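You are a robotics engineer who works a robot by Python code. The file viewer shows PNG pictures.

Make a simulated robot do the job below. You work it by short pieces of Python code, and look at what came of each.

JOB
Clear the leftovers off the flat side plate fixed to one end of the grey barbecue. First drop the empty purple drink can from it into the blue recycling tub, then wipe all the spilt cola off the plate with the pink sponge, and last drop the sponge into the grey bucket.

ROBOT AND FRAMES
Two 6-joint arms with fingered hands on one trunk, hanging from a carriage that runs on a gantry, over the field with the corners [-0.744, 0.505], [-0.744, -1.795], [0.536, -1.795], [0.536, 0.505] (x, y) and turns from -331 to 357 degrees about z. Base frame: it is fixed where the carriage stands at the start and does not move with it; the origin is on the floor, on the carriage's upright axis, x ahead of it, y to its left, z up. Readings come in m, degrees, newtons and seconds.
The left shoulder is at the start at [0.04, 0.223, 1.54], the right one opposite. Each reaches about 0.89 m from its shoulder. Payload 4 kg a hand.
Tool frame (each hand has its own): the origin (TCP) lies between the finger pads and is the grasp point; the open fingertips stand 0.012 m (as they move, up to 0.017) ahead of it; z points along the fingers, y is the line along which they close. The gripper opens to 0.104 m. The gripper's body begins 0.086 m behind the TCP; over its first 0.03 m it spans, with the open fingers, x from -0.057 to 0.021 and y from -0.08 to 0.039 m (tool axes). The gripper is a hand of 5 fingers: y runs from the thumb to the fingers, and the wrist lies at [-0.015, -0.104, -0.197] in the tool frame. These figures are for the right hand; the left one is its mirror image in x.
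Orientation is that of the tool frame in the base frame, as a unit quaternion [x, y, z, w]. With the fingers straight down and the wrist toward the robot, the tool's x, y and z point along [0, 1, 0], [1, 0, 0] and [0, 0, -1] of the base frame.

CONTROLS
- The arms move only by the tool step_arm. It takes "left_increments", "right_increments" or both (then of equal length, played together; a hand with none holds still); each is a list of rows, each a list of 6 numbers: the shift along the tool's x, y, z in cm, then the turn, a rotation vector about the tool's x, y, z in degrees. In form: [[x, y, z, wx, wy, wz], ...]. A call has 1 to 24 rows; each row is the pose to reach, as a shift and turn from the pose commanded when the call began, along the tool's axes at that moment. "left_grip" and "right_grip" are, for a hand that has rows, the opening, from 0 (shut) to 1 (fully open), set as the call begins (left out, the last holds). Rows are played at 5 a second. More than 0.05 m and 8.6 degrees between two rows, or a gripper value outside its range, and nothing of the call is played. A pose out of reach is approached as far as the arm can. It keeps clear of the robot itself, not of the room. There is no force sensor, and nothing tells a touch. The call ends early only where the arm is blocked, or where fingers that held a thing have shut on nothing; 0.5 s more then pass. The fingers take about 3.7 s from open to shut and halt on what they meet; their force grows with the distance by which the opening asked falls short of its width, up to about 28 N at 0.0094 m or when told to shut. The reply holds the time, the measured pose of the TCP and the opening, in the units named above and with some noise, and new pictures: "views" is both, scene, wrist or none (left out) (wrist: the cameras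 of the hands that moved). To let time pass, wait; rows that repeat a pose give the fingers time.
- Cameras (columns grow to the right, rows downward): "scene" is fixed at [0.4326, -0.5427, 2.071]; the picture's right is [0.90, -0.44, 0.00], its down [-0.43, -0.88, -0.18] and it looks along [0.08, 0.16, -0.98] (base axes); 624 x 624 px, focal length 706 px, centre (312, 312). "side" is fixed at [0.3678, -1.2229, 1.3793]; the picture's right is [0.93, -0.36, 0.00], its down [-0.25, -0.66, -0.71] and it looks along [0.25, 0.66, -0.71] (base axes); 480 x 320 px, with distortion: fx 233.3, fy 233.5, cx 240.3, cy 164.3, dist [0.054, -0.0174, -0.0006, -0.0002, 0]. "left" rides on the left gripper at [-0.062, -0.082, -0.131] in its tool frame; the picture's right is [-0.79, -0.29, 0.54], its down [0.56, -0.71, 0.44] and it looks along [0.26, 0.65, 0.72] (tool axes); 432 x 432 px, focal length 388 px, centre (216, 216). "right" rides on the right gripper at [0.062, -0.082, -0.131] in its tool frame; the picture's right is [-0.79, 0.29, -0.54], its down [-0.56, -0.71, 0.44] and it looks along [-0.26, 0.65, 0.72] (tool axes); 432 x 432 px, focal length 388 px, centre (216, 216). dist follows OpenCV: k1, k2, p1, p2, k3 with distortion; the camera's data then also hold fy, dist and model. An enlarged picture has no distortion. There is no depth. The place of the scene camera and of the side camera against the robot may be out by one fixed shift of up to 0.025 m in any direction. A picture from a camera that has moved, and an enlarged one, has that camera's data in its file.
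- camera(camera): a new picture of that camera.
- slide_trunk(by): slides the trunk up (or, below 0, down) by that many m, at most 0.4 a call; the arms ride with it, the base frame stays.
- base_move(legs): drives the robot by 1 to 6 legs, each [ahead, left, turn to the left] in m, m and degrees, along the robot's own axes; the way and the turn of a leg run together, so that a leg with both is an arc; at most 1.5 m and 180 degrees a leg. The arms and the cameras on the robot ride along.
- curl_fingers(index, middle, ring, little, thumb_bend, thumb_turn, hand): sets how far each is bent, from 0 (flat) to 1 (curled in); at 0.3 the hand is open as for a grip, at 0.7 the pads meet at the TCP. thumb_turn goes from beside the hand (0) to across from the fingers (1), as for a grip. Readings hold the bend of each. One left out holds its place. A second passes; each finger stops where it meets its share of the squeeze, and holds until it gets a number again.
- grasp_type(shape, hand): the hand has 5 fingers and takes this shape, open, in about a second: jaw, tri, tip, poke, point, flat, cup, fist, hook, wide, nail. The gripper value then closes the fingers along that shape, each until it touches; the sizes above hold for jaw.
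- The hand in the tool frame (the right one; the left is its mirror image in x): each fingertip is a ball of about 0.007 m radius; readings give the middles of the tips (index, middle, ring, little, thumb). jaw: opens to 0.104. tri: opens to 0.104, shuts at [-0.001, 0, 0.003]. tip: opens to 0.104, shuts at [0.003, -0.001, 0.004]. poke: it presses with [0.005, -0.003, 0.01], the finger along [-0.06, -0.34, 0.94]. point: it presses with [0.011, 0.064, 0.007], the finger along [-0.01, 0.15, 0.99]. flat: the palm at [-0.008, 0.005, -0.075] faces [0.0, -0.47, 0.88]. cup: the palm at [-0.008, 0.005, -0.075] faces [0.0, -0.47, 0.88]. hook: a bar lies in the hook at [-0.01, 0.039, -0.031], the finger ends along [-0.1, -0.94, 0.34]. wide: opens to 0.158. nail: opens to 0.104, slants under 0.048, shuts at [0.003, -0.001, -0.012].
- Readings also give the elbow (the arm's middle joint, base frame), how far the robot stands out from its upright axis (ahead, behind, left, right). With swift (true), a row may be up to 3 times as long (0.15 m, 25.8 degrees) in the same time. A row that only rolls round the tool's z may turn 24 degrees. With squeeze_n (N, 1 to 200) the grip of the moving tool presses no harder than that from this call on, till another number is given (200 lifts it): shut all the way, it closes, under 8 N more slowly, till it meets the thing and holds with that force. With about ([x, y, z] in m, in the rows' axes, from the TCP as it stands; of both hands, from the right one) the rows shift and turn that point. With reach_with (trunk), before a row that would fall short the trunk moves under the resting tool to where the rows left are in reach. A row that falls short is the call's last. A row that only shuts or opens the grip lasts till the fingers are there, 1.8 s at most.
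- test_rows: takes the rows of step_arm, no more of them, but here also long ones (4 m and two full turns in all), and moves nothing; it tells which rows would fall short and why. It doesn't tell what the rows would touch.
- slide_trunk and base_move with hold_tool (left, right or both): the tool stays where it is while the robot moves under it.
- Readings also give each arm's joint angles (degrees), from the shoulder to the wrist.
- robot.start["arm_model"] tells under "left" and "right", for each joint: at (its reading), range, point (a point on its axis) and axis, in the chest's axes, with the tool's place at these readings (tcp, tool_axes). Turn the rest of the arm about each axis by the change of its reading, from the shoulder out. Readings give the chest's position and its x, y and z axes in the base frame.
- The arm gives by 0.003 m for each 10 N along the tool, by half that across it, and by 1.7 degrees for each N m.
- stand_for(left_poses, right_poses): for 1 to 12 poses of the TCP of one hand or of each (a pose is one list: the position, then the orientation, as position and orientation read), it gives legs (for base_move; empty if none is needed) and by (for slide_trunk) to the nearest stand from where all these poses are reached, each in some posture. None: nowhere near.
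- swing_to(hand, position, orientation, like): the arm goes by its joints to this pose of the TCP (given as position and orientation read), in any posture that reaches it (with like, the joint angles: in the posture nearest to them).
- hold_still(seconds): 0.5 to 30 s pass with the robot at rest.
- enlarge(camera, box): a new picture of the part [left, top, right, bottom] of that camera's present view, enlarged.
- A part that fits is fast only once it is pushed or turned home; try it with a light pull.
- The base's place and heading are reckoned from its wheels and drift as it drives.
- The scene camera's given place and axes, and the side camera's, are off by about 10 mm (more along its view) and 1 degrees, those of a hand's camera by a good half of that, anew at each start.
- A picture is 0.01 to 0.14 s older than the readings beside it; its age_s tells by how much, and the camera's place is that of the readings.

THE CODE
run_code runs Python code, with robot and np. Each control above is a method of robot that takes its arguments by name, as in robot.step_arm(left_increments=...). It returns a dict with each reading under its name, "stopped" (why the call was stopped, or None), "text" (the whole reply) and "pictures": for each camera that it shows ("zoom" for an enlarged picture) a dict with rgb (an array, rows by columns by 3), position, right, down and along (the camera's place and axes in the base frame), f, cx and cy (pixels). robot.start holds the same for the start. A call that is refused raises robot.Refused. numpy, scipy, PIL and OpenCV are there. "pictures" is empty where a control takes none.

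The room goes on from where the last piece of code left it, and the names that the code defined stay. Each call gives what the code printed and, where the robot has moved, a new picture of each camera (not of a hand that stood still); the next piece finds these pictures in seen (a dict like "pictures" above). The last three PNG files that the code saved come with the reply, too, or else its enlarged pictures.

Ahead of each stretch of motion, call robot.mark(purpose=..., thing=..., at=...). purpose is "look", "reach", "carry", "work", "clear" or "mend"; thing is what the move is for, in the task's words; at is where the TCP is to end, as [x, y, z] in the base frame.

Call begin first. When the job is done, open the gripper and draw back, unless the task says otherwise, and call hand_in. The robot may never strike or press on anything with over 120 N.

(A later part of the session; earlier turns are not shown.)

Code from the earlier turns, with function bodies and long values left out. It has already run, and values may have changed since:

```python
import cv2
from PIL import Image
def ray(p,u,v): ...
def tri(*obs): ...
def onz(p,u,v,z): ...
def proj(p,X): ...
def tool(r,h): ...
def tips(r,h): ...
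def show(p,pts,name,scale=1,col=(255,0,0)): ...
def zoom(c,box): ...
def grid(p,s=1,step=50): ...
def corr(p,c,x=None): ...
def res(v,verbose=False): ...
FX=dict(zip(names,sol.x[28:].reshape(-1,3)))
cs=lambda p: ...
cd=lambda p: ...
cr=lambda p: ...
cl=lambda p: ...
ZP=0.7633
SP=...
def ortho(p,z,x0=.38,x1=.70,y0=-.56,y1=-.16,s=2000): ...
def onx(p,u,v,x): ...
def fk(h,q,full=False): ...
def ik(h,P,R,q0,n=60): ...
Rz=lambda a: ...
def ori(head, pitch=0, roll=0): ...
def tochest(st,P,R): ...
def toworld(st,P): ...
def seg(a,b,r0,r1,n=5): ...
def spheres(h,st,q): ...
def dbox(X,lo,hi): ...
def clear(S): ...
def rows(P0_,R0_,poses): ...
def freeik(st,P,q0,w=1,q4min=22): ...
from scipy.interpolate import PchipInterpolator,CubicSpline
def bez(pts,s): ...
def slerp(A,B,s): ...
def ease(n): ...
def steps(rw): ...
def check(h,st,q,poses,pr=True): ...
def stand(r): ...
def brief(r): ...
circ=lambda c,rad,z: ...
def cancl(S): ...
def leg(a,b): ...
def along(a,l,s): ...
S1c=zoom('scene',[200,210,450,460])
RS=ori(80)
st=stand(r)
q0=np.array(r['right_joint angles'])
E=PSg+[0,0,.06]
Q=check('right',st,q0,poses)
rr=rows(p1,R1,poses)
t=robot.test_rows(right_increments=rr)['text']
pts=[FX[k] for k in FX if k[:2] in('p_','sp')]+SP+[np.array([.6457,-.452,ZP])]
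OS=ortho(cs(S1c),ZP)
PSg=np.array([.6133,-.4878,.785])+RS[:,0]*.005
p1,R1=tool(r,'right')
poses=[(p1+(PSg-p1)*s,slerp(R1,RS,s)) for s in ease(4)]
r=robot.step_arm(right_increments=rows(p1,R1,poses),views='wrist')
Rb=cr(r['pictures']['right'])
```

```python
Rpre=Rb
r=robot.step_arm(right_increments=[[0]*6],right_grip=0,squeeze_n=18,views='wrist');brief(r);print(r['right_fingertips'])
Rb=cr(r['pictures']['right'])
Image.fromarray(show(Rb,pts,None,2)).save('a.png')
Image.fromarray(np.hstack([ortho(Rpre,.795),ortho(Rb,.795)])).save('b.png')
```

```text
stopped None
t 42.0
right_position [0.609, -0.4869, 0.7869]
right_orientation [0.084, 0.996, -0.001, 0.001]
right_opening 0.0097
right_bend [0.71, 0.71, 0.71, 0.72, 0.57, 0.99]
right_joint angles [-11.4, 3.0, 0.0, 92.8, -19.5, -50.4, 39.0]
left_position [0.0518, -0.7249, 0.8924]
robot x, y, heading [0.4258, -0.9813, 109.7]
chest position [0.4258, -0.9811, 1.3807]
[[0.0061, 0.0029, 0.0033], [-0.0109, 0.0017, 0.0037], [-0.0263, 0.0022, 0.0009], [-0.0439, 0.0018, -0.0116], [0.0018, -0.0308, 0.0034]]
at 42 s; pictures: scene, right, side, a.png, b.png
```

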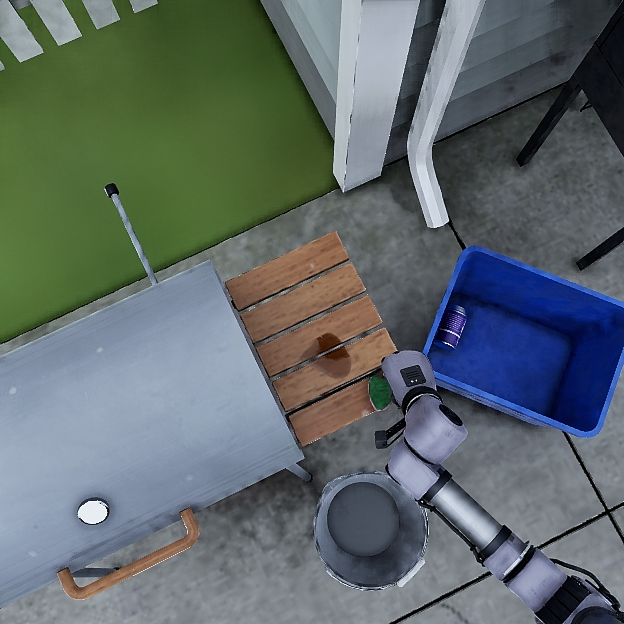

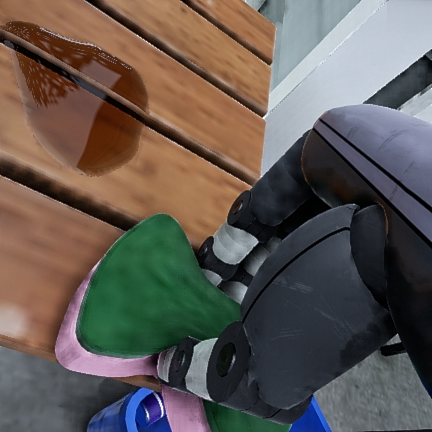

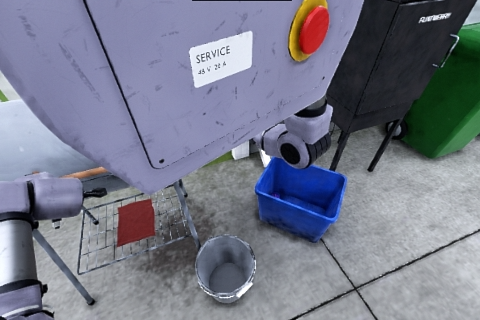

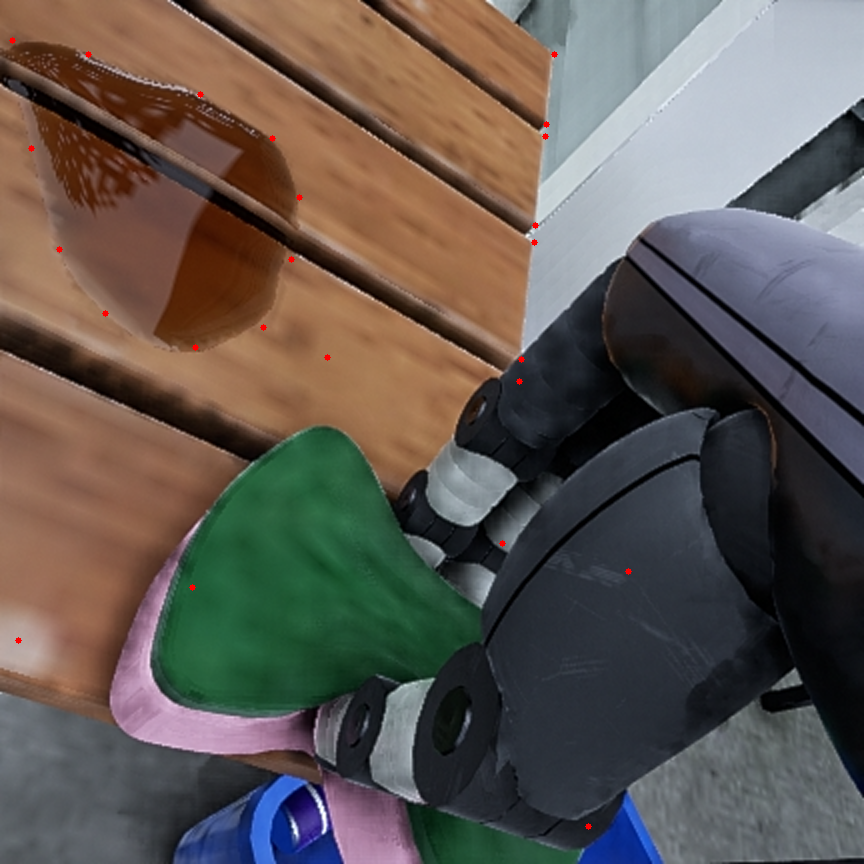

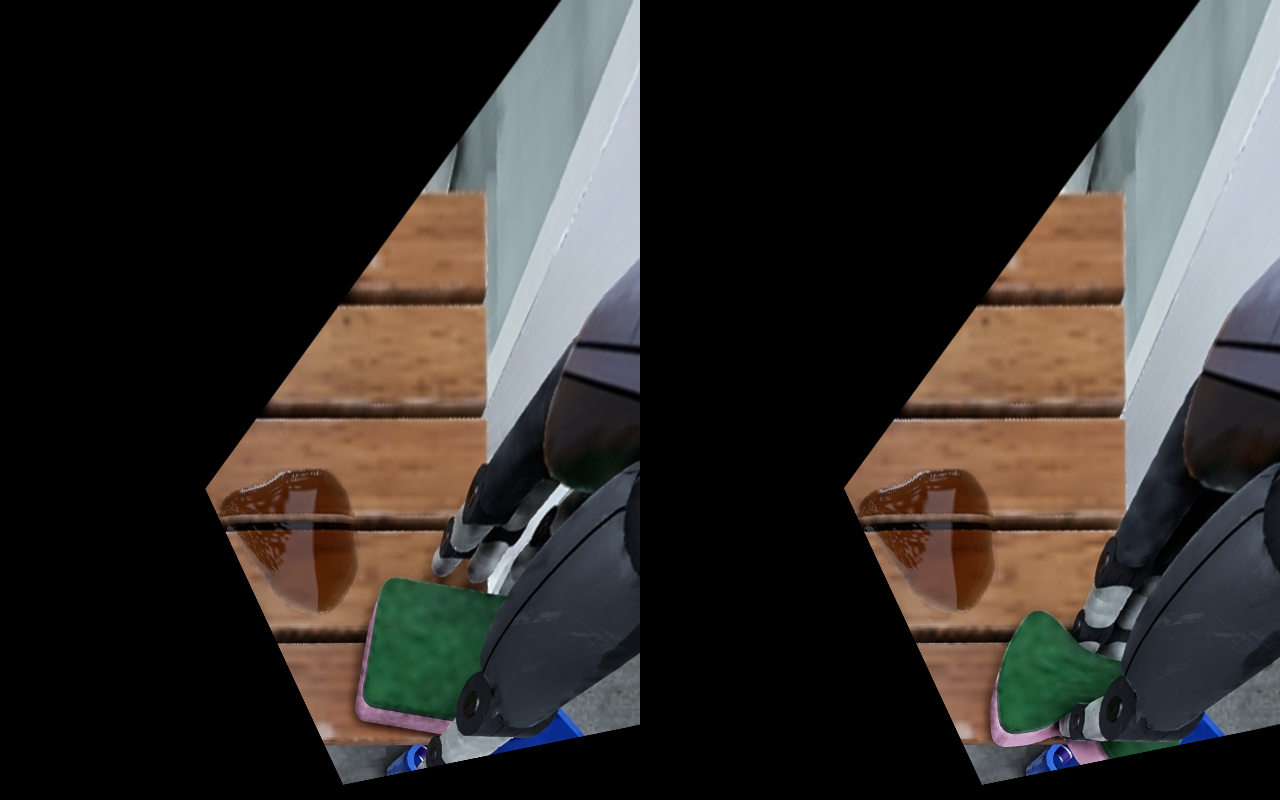

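```python
robot.mark(purpose='mend',thing='pink sponge',at=r['right_position'])
r=robot.step_arm(right_increments=[[0]*6],right_grip=.45,views='wrist');brief(r);print(r['right_fingertips'])
Rb=cr(robot.camera(camera='right')['pictures']['right'])
Image.fromarray(show(Rb,pts,None,2)).save('a.png')
Image.fromarray(np.hstack([ortho(Rpre,.795),ortho(Rb,.795)])).save('b.png')
```

```text
stopped None
t 43.5
right_position [0.6087, -0.4882, 0.7852]
right_orientation [0.084, 0.996, 0.0, 0.001]
right_opening 0.0505
right_bend [0.49, 0.48, 0.5, 0.53, 0.54, 1.0]
right_joint angles [-11.4, 3.0, 0.0, 92.5, -19.7, -50.1, 39.1]
left_position [0.0518, -0.7249, 0.8925]
robot x, y, heading [0.4258, -0.9813, 109.7]
chest position [0.4258, -0.9811, 1.3807]
[[0.0092, 0.0349, 0.0033], [-0.0097, 0.0361, 0.0035], [-0.0294, 0.0336, -0.0002], [-0.0499, 0.0301, -0.0114], [-0.0006, -0.0287, 0.0031]]
at 44 s; pictures: scene, right, side, a.png, b.png
```

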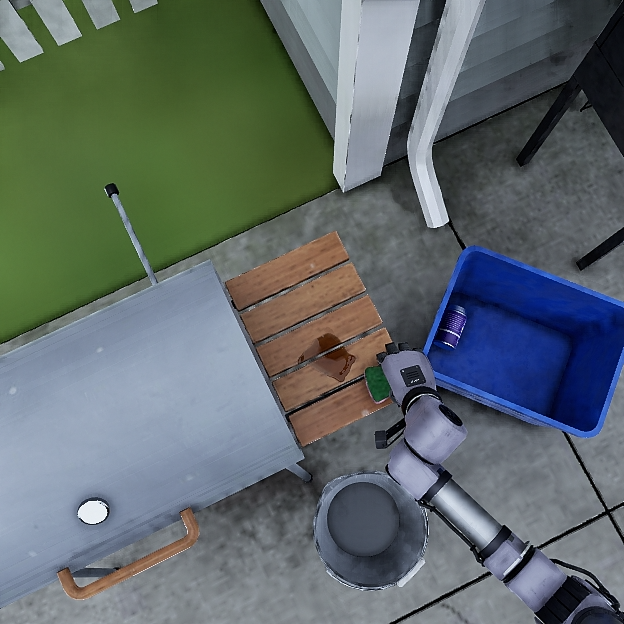

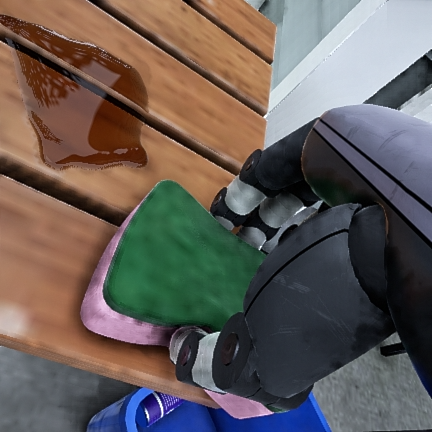

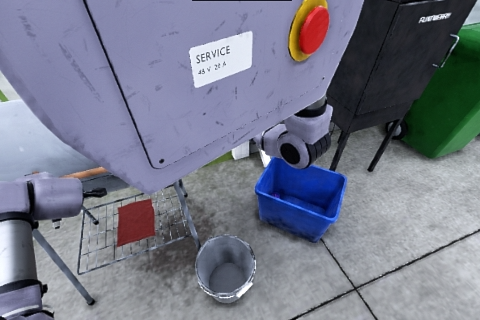

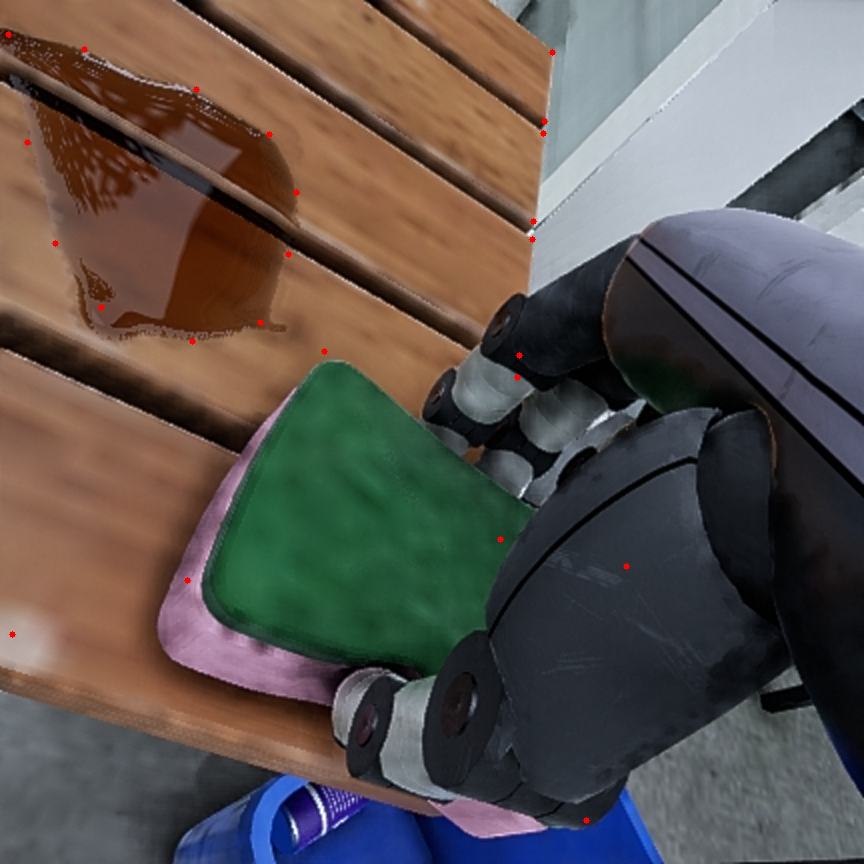

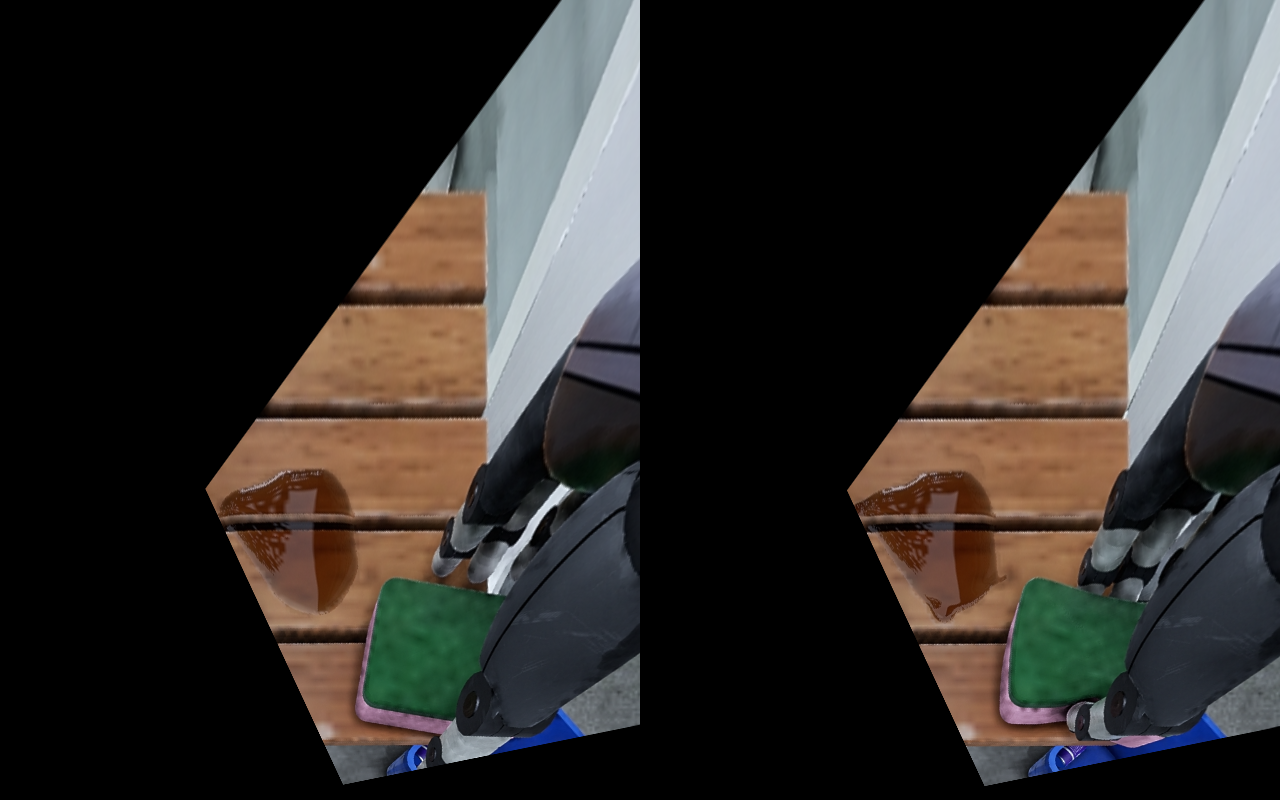

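```python
Sx=zoom('scene',[200,210,450,460]);Sy=zoom('scene',[280,305,384,409])
Image.fromarray(np.hstack([OS,ortho(cs(Sx),ZP)])).save('a.png')
Image.fromarray(grid(Sy,1.5)).save('b.png')
Ry=zoom('right',[50,160,330,432]);Image.fromarray(grid(Ry,2)).save('c.png')
```

```text
at 45 s; pictures: a.png, b.png, c.png
```

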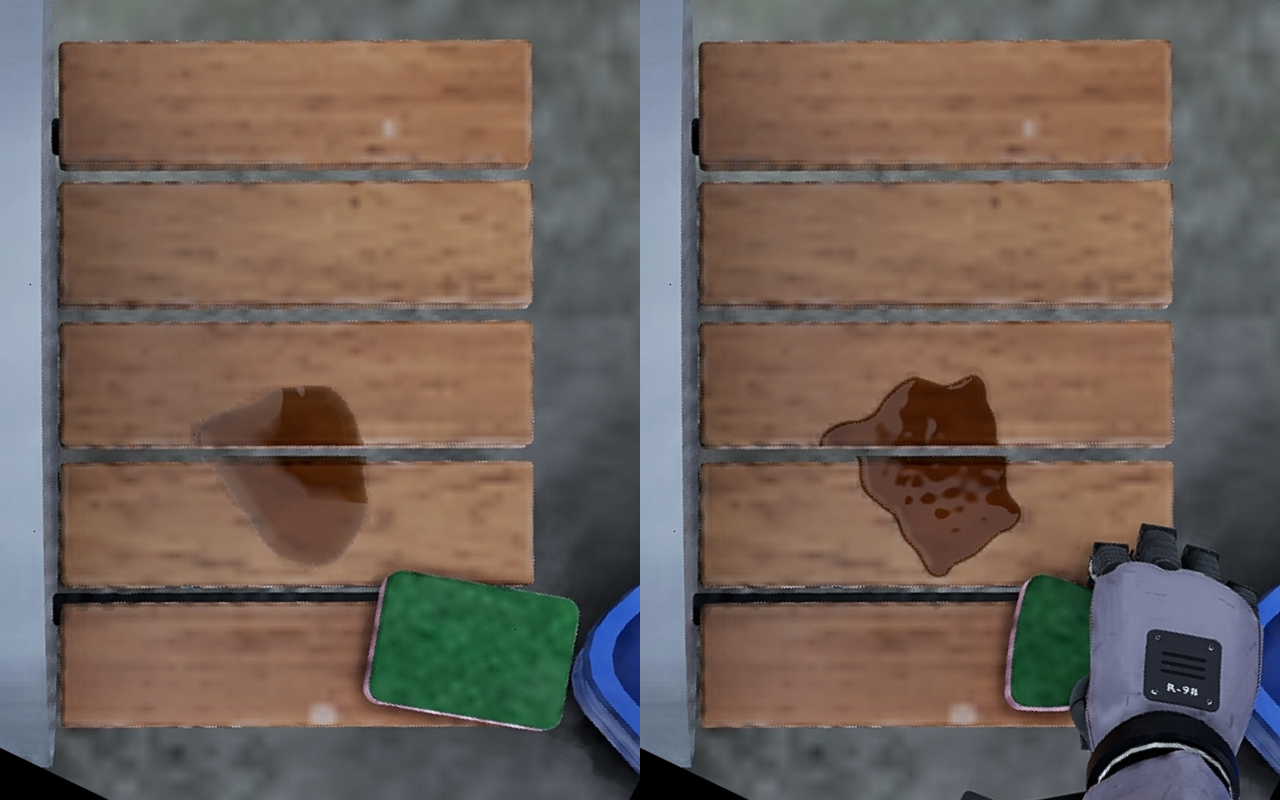

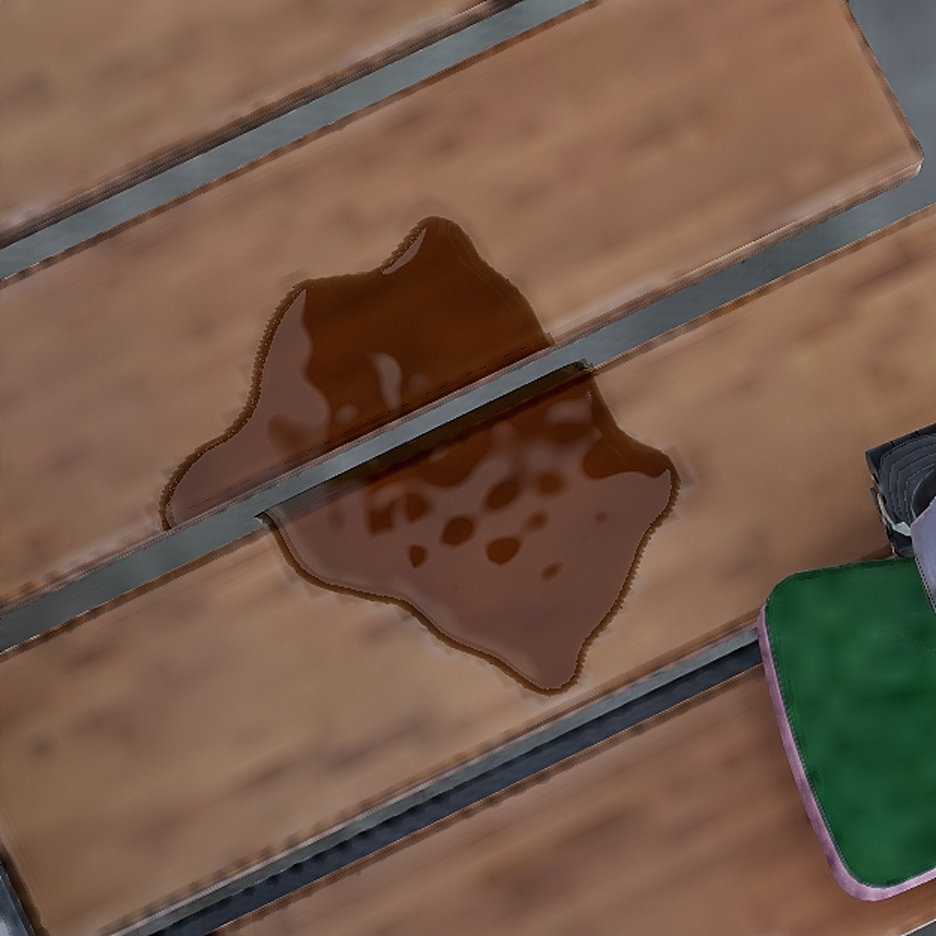

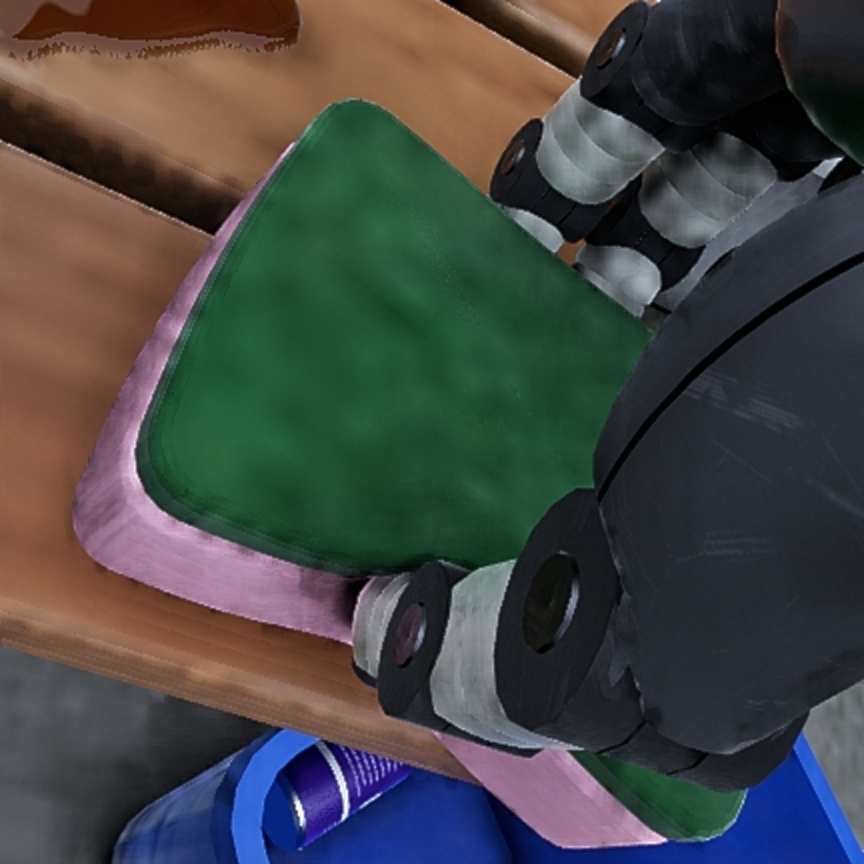

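```python
st=stand(r);q0=np.array(r['right_joint angles']);p1,R1=tool(r,'right')
RW=ori(94);ZW=.782
A_=np.array([.518,-.48,ZW])
poses=[(bez([p1,p1+[0,0,.025],A_+[0,-.004,.03],A_],s),slerp(R1,RW,s)) for s in ease(8)]
poses+=[(A_+[0,.005*k,0],RW) for k in range(1,13)]
Q=check('right',st,q0,poses,False);print(min(clear(spheres('right',st,q))['lid'] for q in Q),np.min(Q,0))
rr=rows(p1,R1,poses);t=robot.test_rows(right_increments=rr)['text'];print(t);assert t.startswith('every')
robot.mark(purpose='work',thing='spilt cola',at=[.518,-.32,ZW])
r=robot.step_arm(right_increments=rr,views='wrist');brief(r);print(r['right_fingertips'])
cmd=poses[-1]
Sx=zoom('scene',[200,210,450,460]);Rb=cr(robot.camera(camera='right')['pictures']['right'])
Image.fromarray(np.hstack([ortho(cs(Sx),ZP),ortho(Rb,ZP)])).save('a.png');Image.fromarray(grid(Rb,2)).save('b.png')
```

```text
0.028 [-11.7619  -6.6377   0.      78.5989 -20.3868 -52.044   21.6483]
every row is in reach
right fingertips at the last pose, as now bent (base frame): [[0.509, -0.389, 0.78], [0.527, -0.388, 0.78], [0.545, -0.39, 0.783], [0.565, -0.39, 0.796], [0.52, -0.447, 0.78]]
stopped None
t 49.1
right_position [0.5177, -0.4203, 0.784]
right_orientation [-0.034, 0.999, 0.002, -0.001]
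right_opening 0.0447
right_bend [0.51, 0.52, 0.55, 0.56, 0.54, 1.0]
right_joint angles [3.1, -3.0, 0.0, 79.1, -16.4, -46.9, 22.3]
left_position [0.0519, -0.7251, 0.8924]
robot x, y, heading [0.4258, -0.9813, 109.7]
chest position [0.4258, -0.9813, 1.3807]
[[0.008, 0.0308, 0.0047], [-0.0095, 0.0307, 0.004], [-0.0284, 0.0267, 0.0004], [-0.0483, 0.0253, -0.0117], [-0.0002, -0.0314, 0.0046]]
at 49 s; pictures: scene, right, side, a.png, b.png
```

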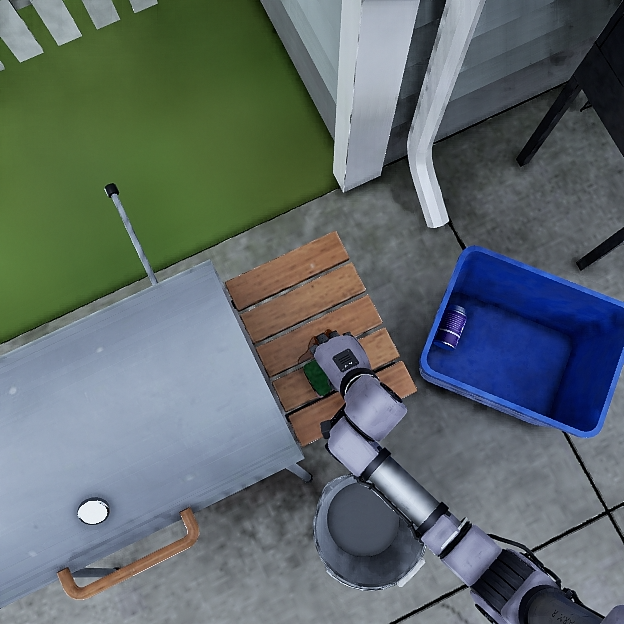

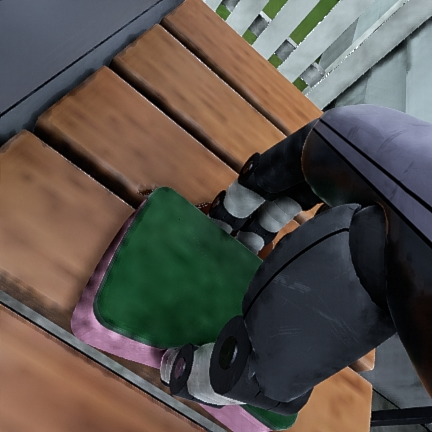

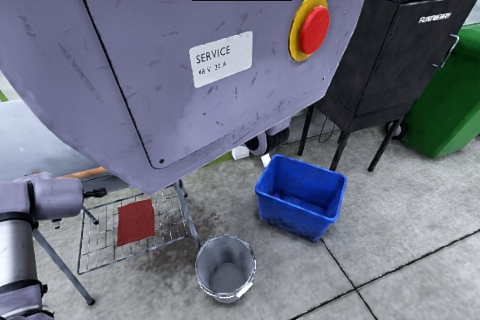

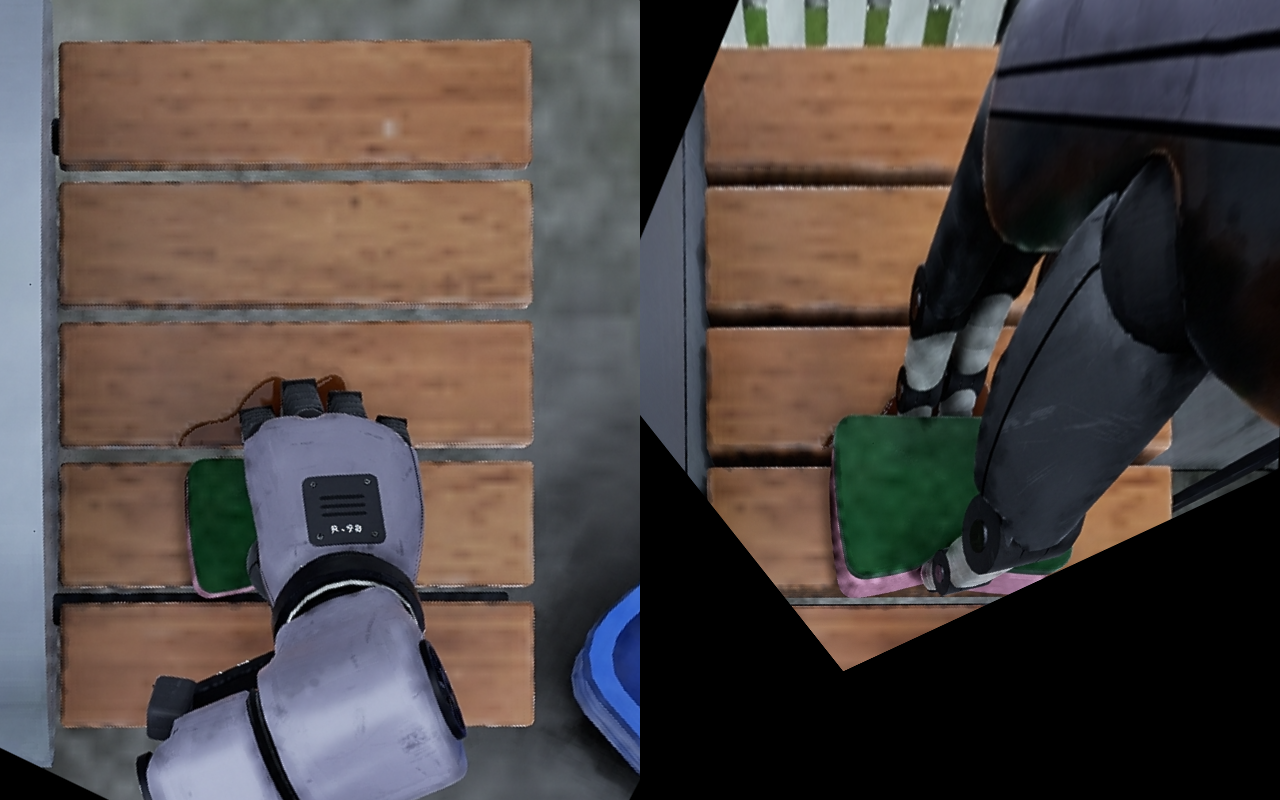

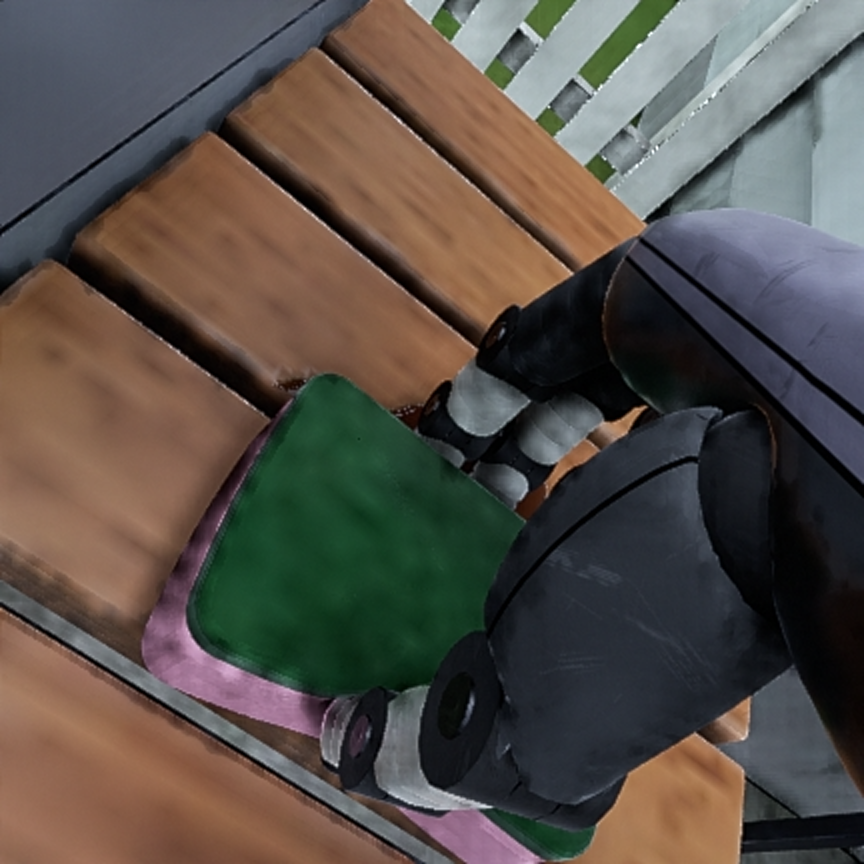

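```python
def path(way,step):
    way=np.array(way);d=np.r_[0,np.cumsum(np.linalg.norm(np.diff(way,axis=0),axis=1))]
    c=CubicSpline(d,way,bc_type='natural');u=np.linspace(0,d[-1],400);P=c(u);L=np.r_[0,np.cumsum(np.linalg.norm(np.diff(P,axis=0),axis=1))]
    n=int(np.ceil(L[-1]/step));return c(np.interp(np.arange(1,n+1)*L[-1]/n,L,u))
W=path([(.518,-.42),(.504,-.398),(.501,-.36),(.508,-.338),(.524,-.331),(.538,-.342),(.542,-.38),(.541,-.43),(.535,-.478)],.006);print(len(W))
poses=[(np.array([x,y,ZW]),RW) for x,y in W]
Q=check('right',stand(r),r['right_joint angles'],poses,False);print(min(clear(spheres('right',st,q))['lid'] for q in Q),np.min(Q,0))
for i in range(0,len(poses),24):
    part=poses[i:i+24]
    r=robot.step_arm(right_increments=rows(*cmd,part));cmd=part[-1];print(r['stopped'],r['right_position'],r['right_opening'])
    if r['stopped']:break
Sx=zoom('scene',[200,210,450,460]);Rb=cr(robot.camera(camera='right')['pictures']['right']);Sy=zoom('scene',[280,305,384,409])
Image.fromarray(np.hstack([ortho(cs(Sx),ZP),ortho(Rb,ZP)])).save('a.png');Image.fromarray(grid(Rb,2)).save('b.png');Image.fromarray(grid(Sy,1.5)).save('c.png')
```

```text
44
0.008 [ -6.8917  -3.9346   0.      57.9356 -17.4284 -47.3058  20.8468]
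None [0.5439, -0.3585, 0.7835] 0.0449
None [0.5365, -0.4764, 0.7839] 0.0449
at 59 s; pictures: scene, right, side, a.png, b.png, c.png
```

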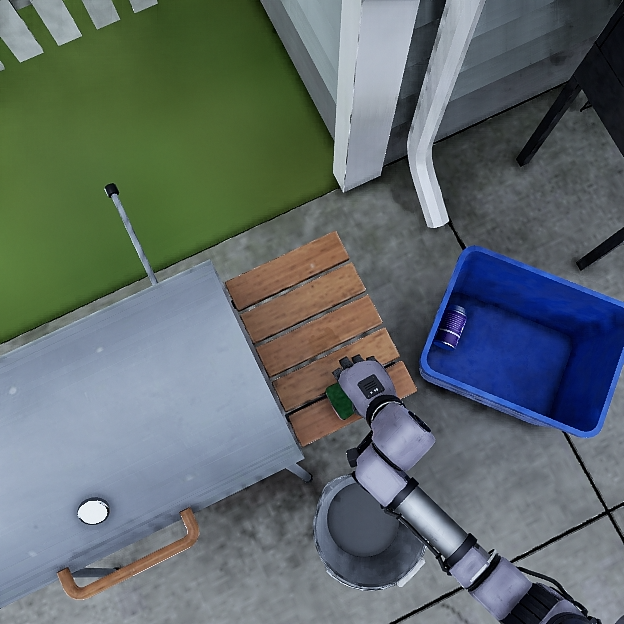

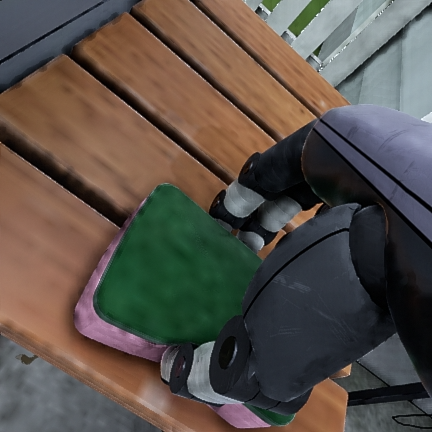

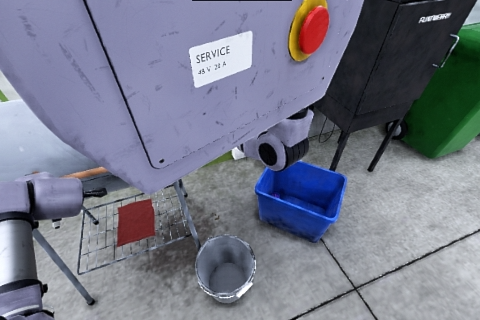

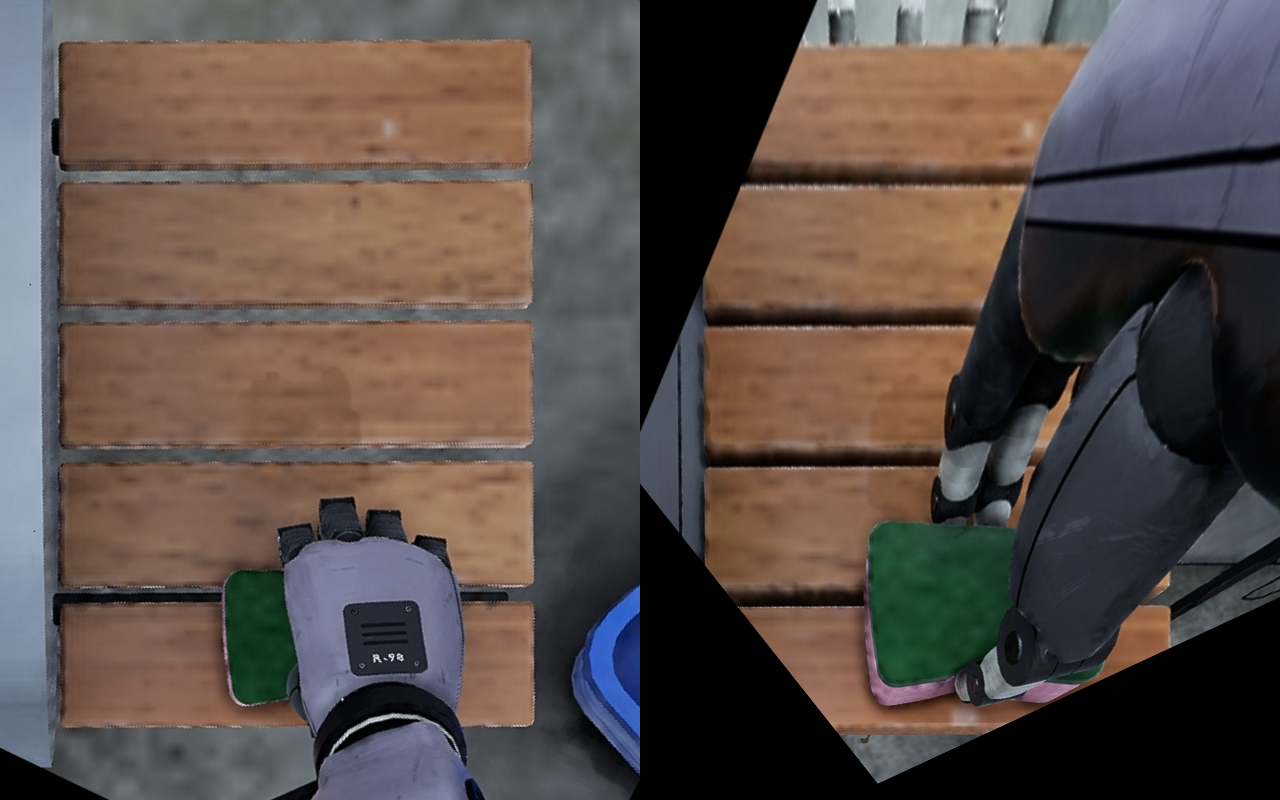

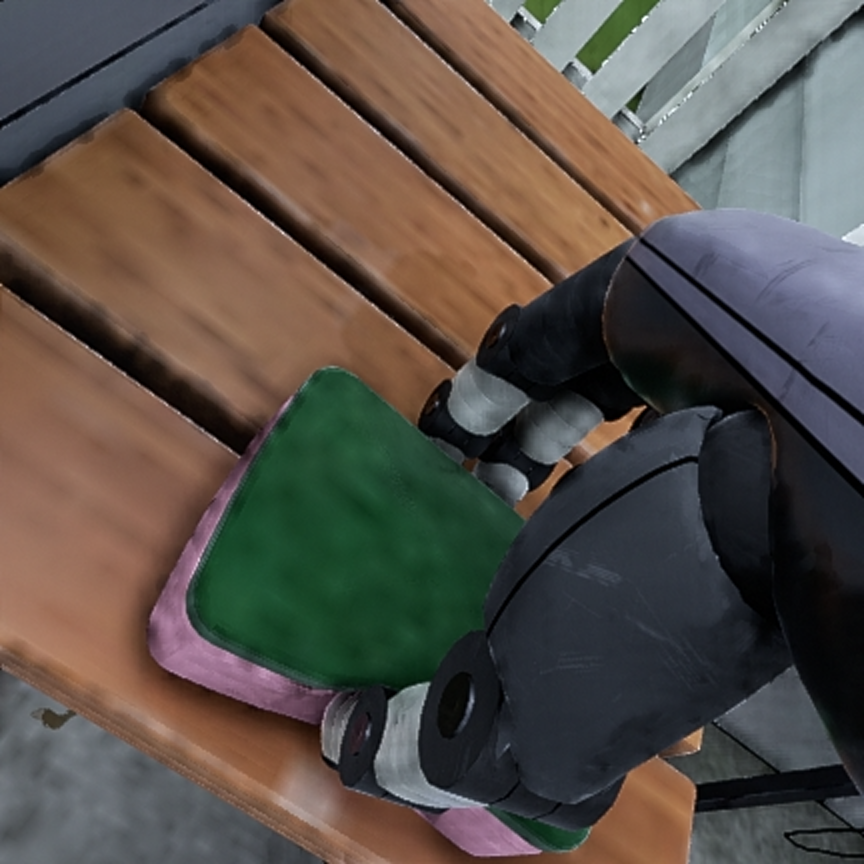

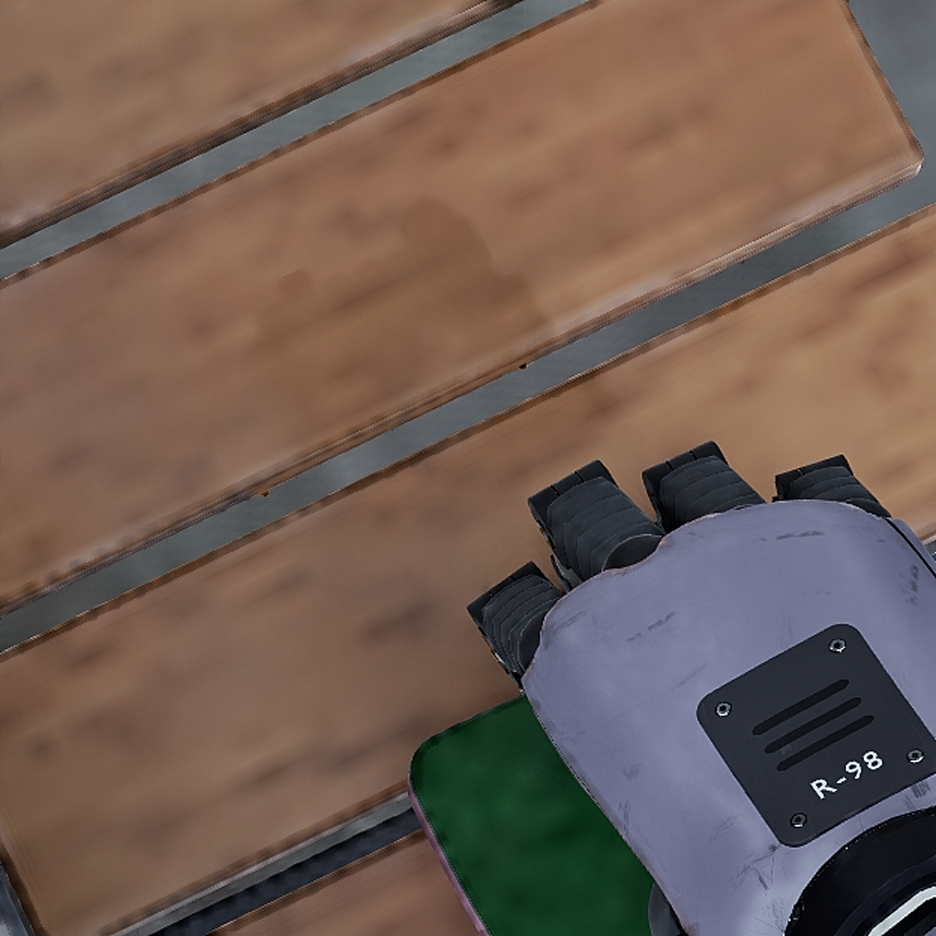

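```python
Df=zoom('side',[180,190,261,244]);Image.fromarray(grid(Df,2)).save('a.png')
Rf=zoom('right',[0,320,90,410]);Image.fromarray(grid(Rf,1.5)).save('b.png')
def avg(box,n=4):
    zs=[zoom('scene',box) for _ in range(n)];z=dict(zs[0]);z['rgb']=np.mean([a['rgb'] for a in zs],0).astype('u1');return z
def enh(O):
    g=cv2.GaussianBlur(O.astype('f4'),(0,0),1.5);x=g[...,2]/(g[...,0]+1)
    return np.repeat(np.clip((x-.40)/.25*255,0,255).astype('u1')[...,None],3,2)
Sx=avg([200,210,450,460]);O2=ortho(cs(Sx),ZP)
Image.fromarray(np.hstack([np.clip((O2.astype(float)-[150,105,75])*4+128,0,255).astype('u1'),enh(O2)])).save('c.png')
print(onz(Rb,25,358,0))
```

```text
[ 0.5307 -0.3578  0.    ]
at 59 s; pictures: a.png, b.png, c.png
```

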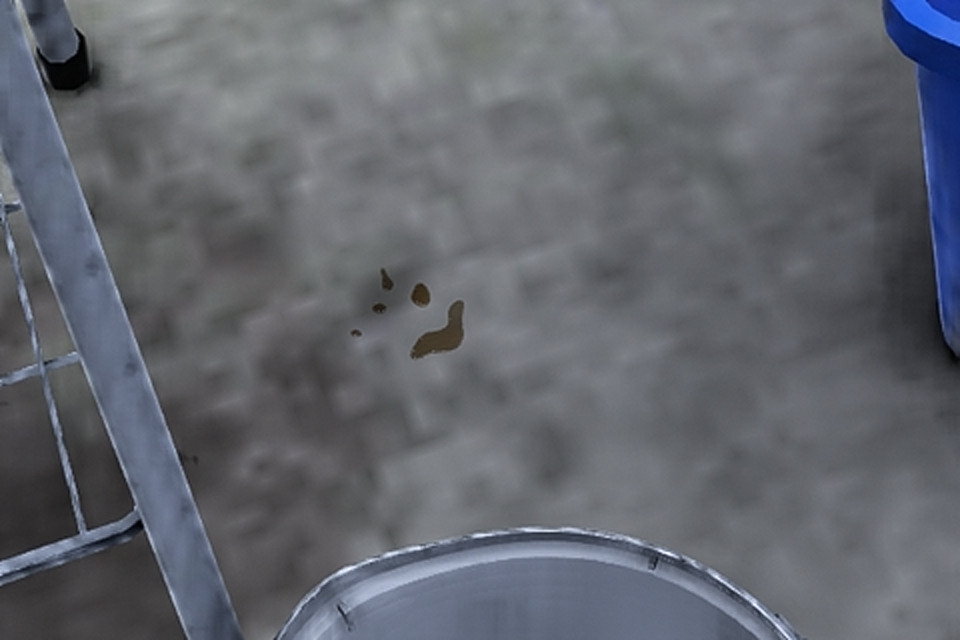

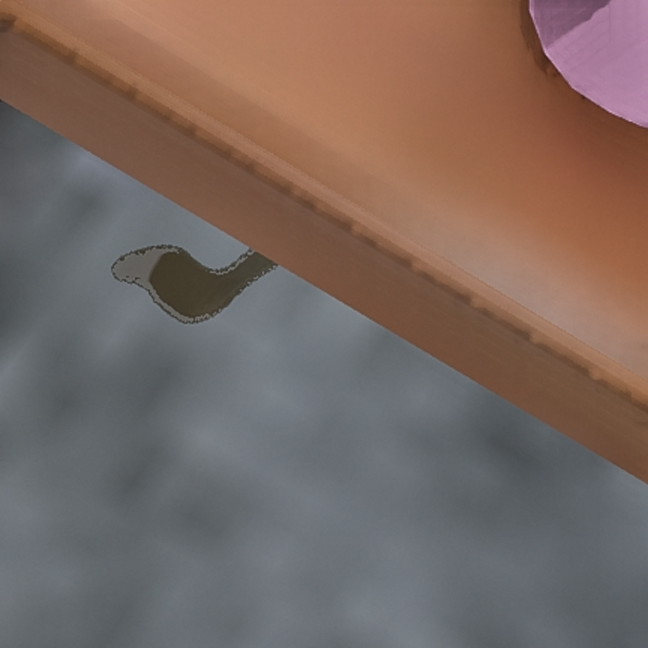

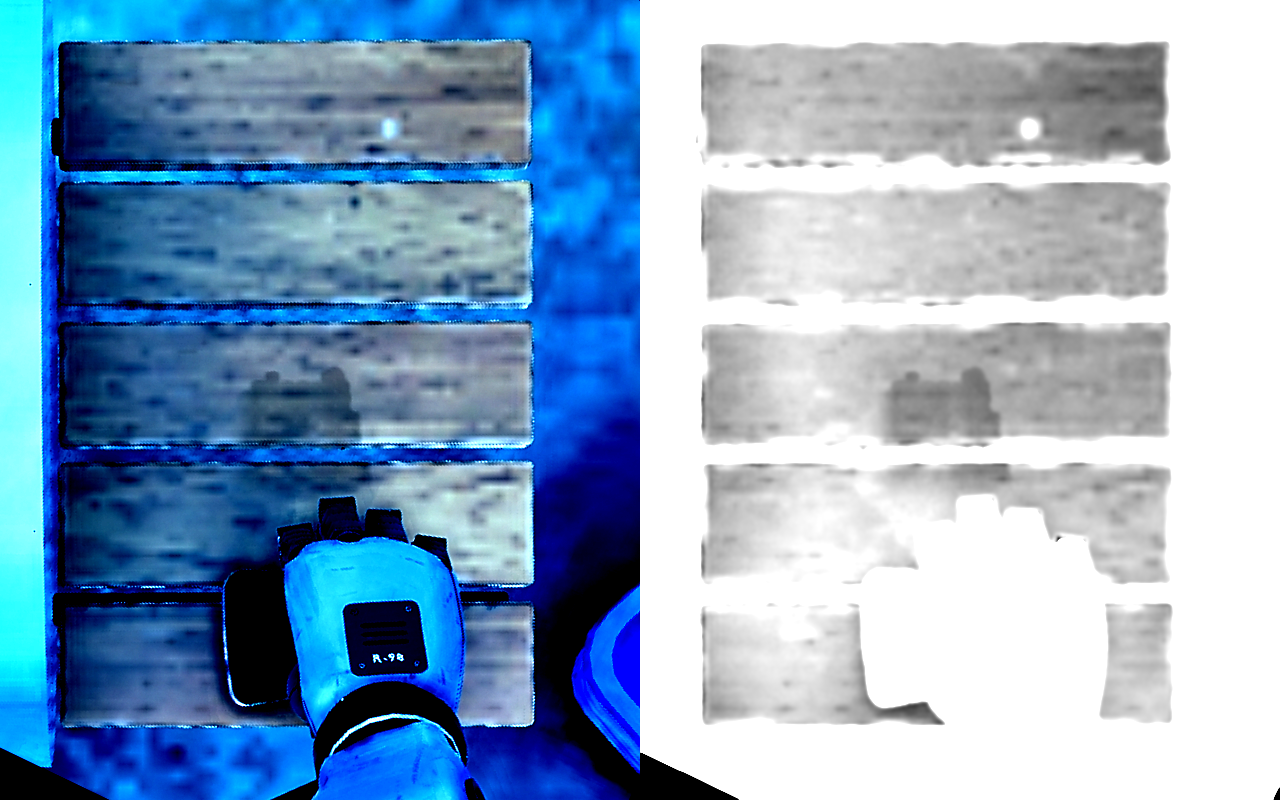

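```python
def wipe(way,step,z=ZW):
    global r,cmd
    poses=[(np.array([x,y,z]),RW) for x,y in path(way,step)];print(len(poses))
    k=int(np.ceil(len(poses)/np.ceil(len(poses)/24)))
    for i in range(0,len(poses),k):
        part=poses[i:i+k]
        r=robot.step_arm(right_increments=rows(*cmd,part));cmd=part[-1];print(r['stopped'],r['right_position'],r['right_opening'])
        if r['stopped']:break
robot.mark(purpose='work',thing='spilt cola',at=[.53,-.478,ZW])
wipe([(.535,-.478),(.522,-.43),(.516,-.38),(.517,-.335),(.526,-.318),(.535,-.335),(.536,-.38),(.534,-.43),(.53,-.478)],.009)
Sx=avg([200,210,450,460]);O3=ortho(cs(Sx),ZP);Sy=zoom('scene',[280,305,384,409]);Rb=cr(robot.camera(camera='right')['pictures']['right'])
Image.fromarray(np.hstack([enh(O2),enh(O3)])).save('a.png');Image.fromarray(grid(Rb,2)).save('b.png');Image.fromarray(grid(Sy,1.5)).save('c.png')
```

```text
37
None [0.5296, -0.3195, 0.7849] 0.0445
None [0.5333, -0.4762, 0.7859] 0.0447
at 67 s; pictures: scene, right, side, a.png, b.png, c.png
```

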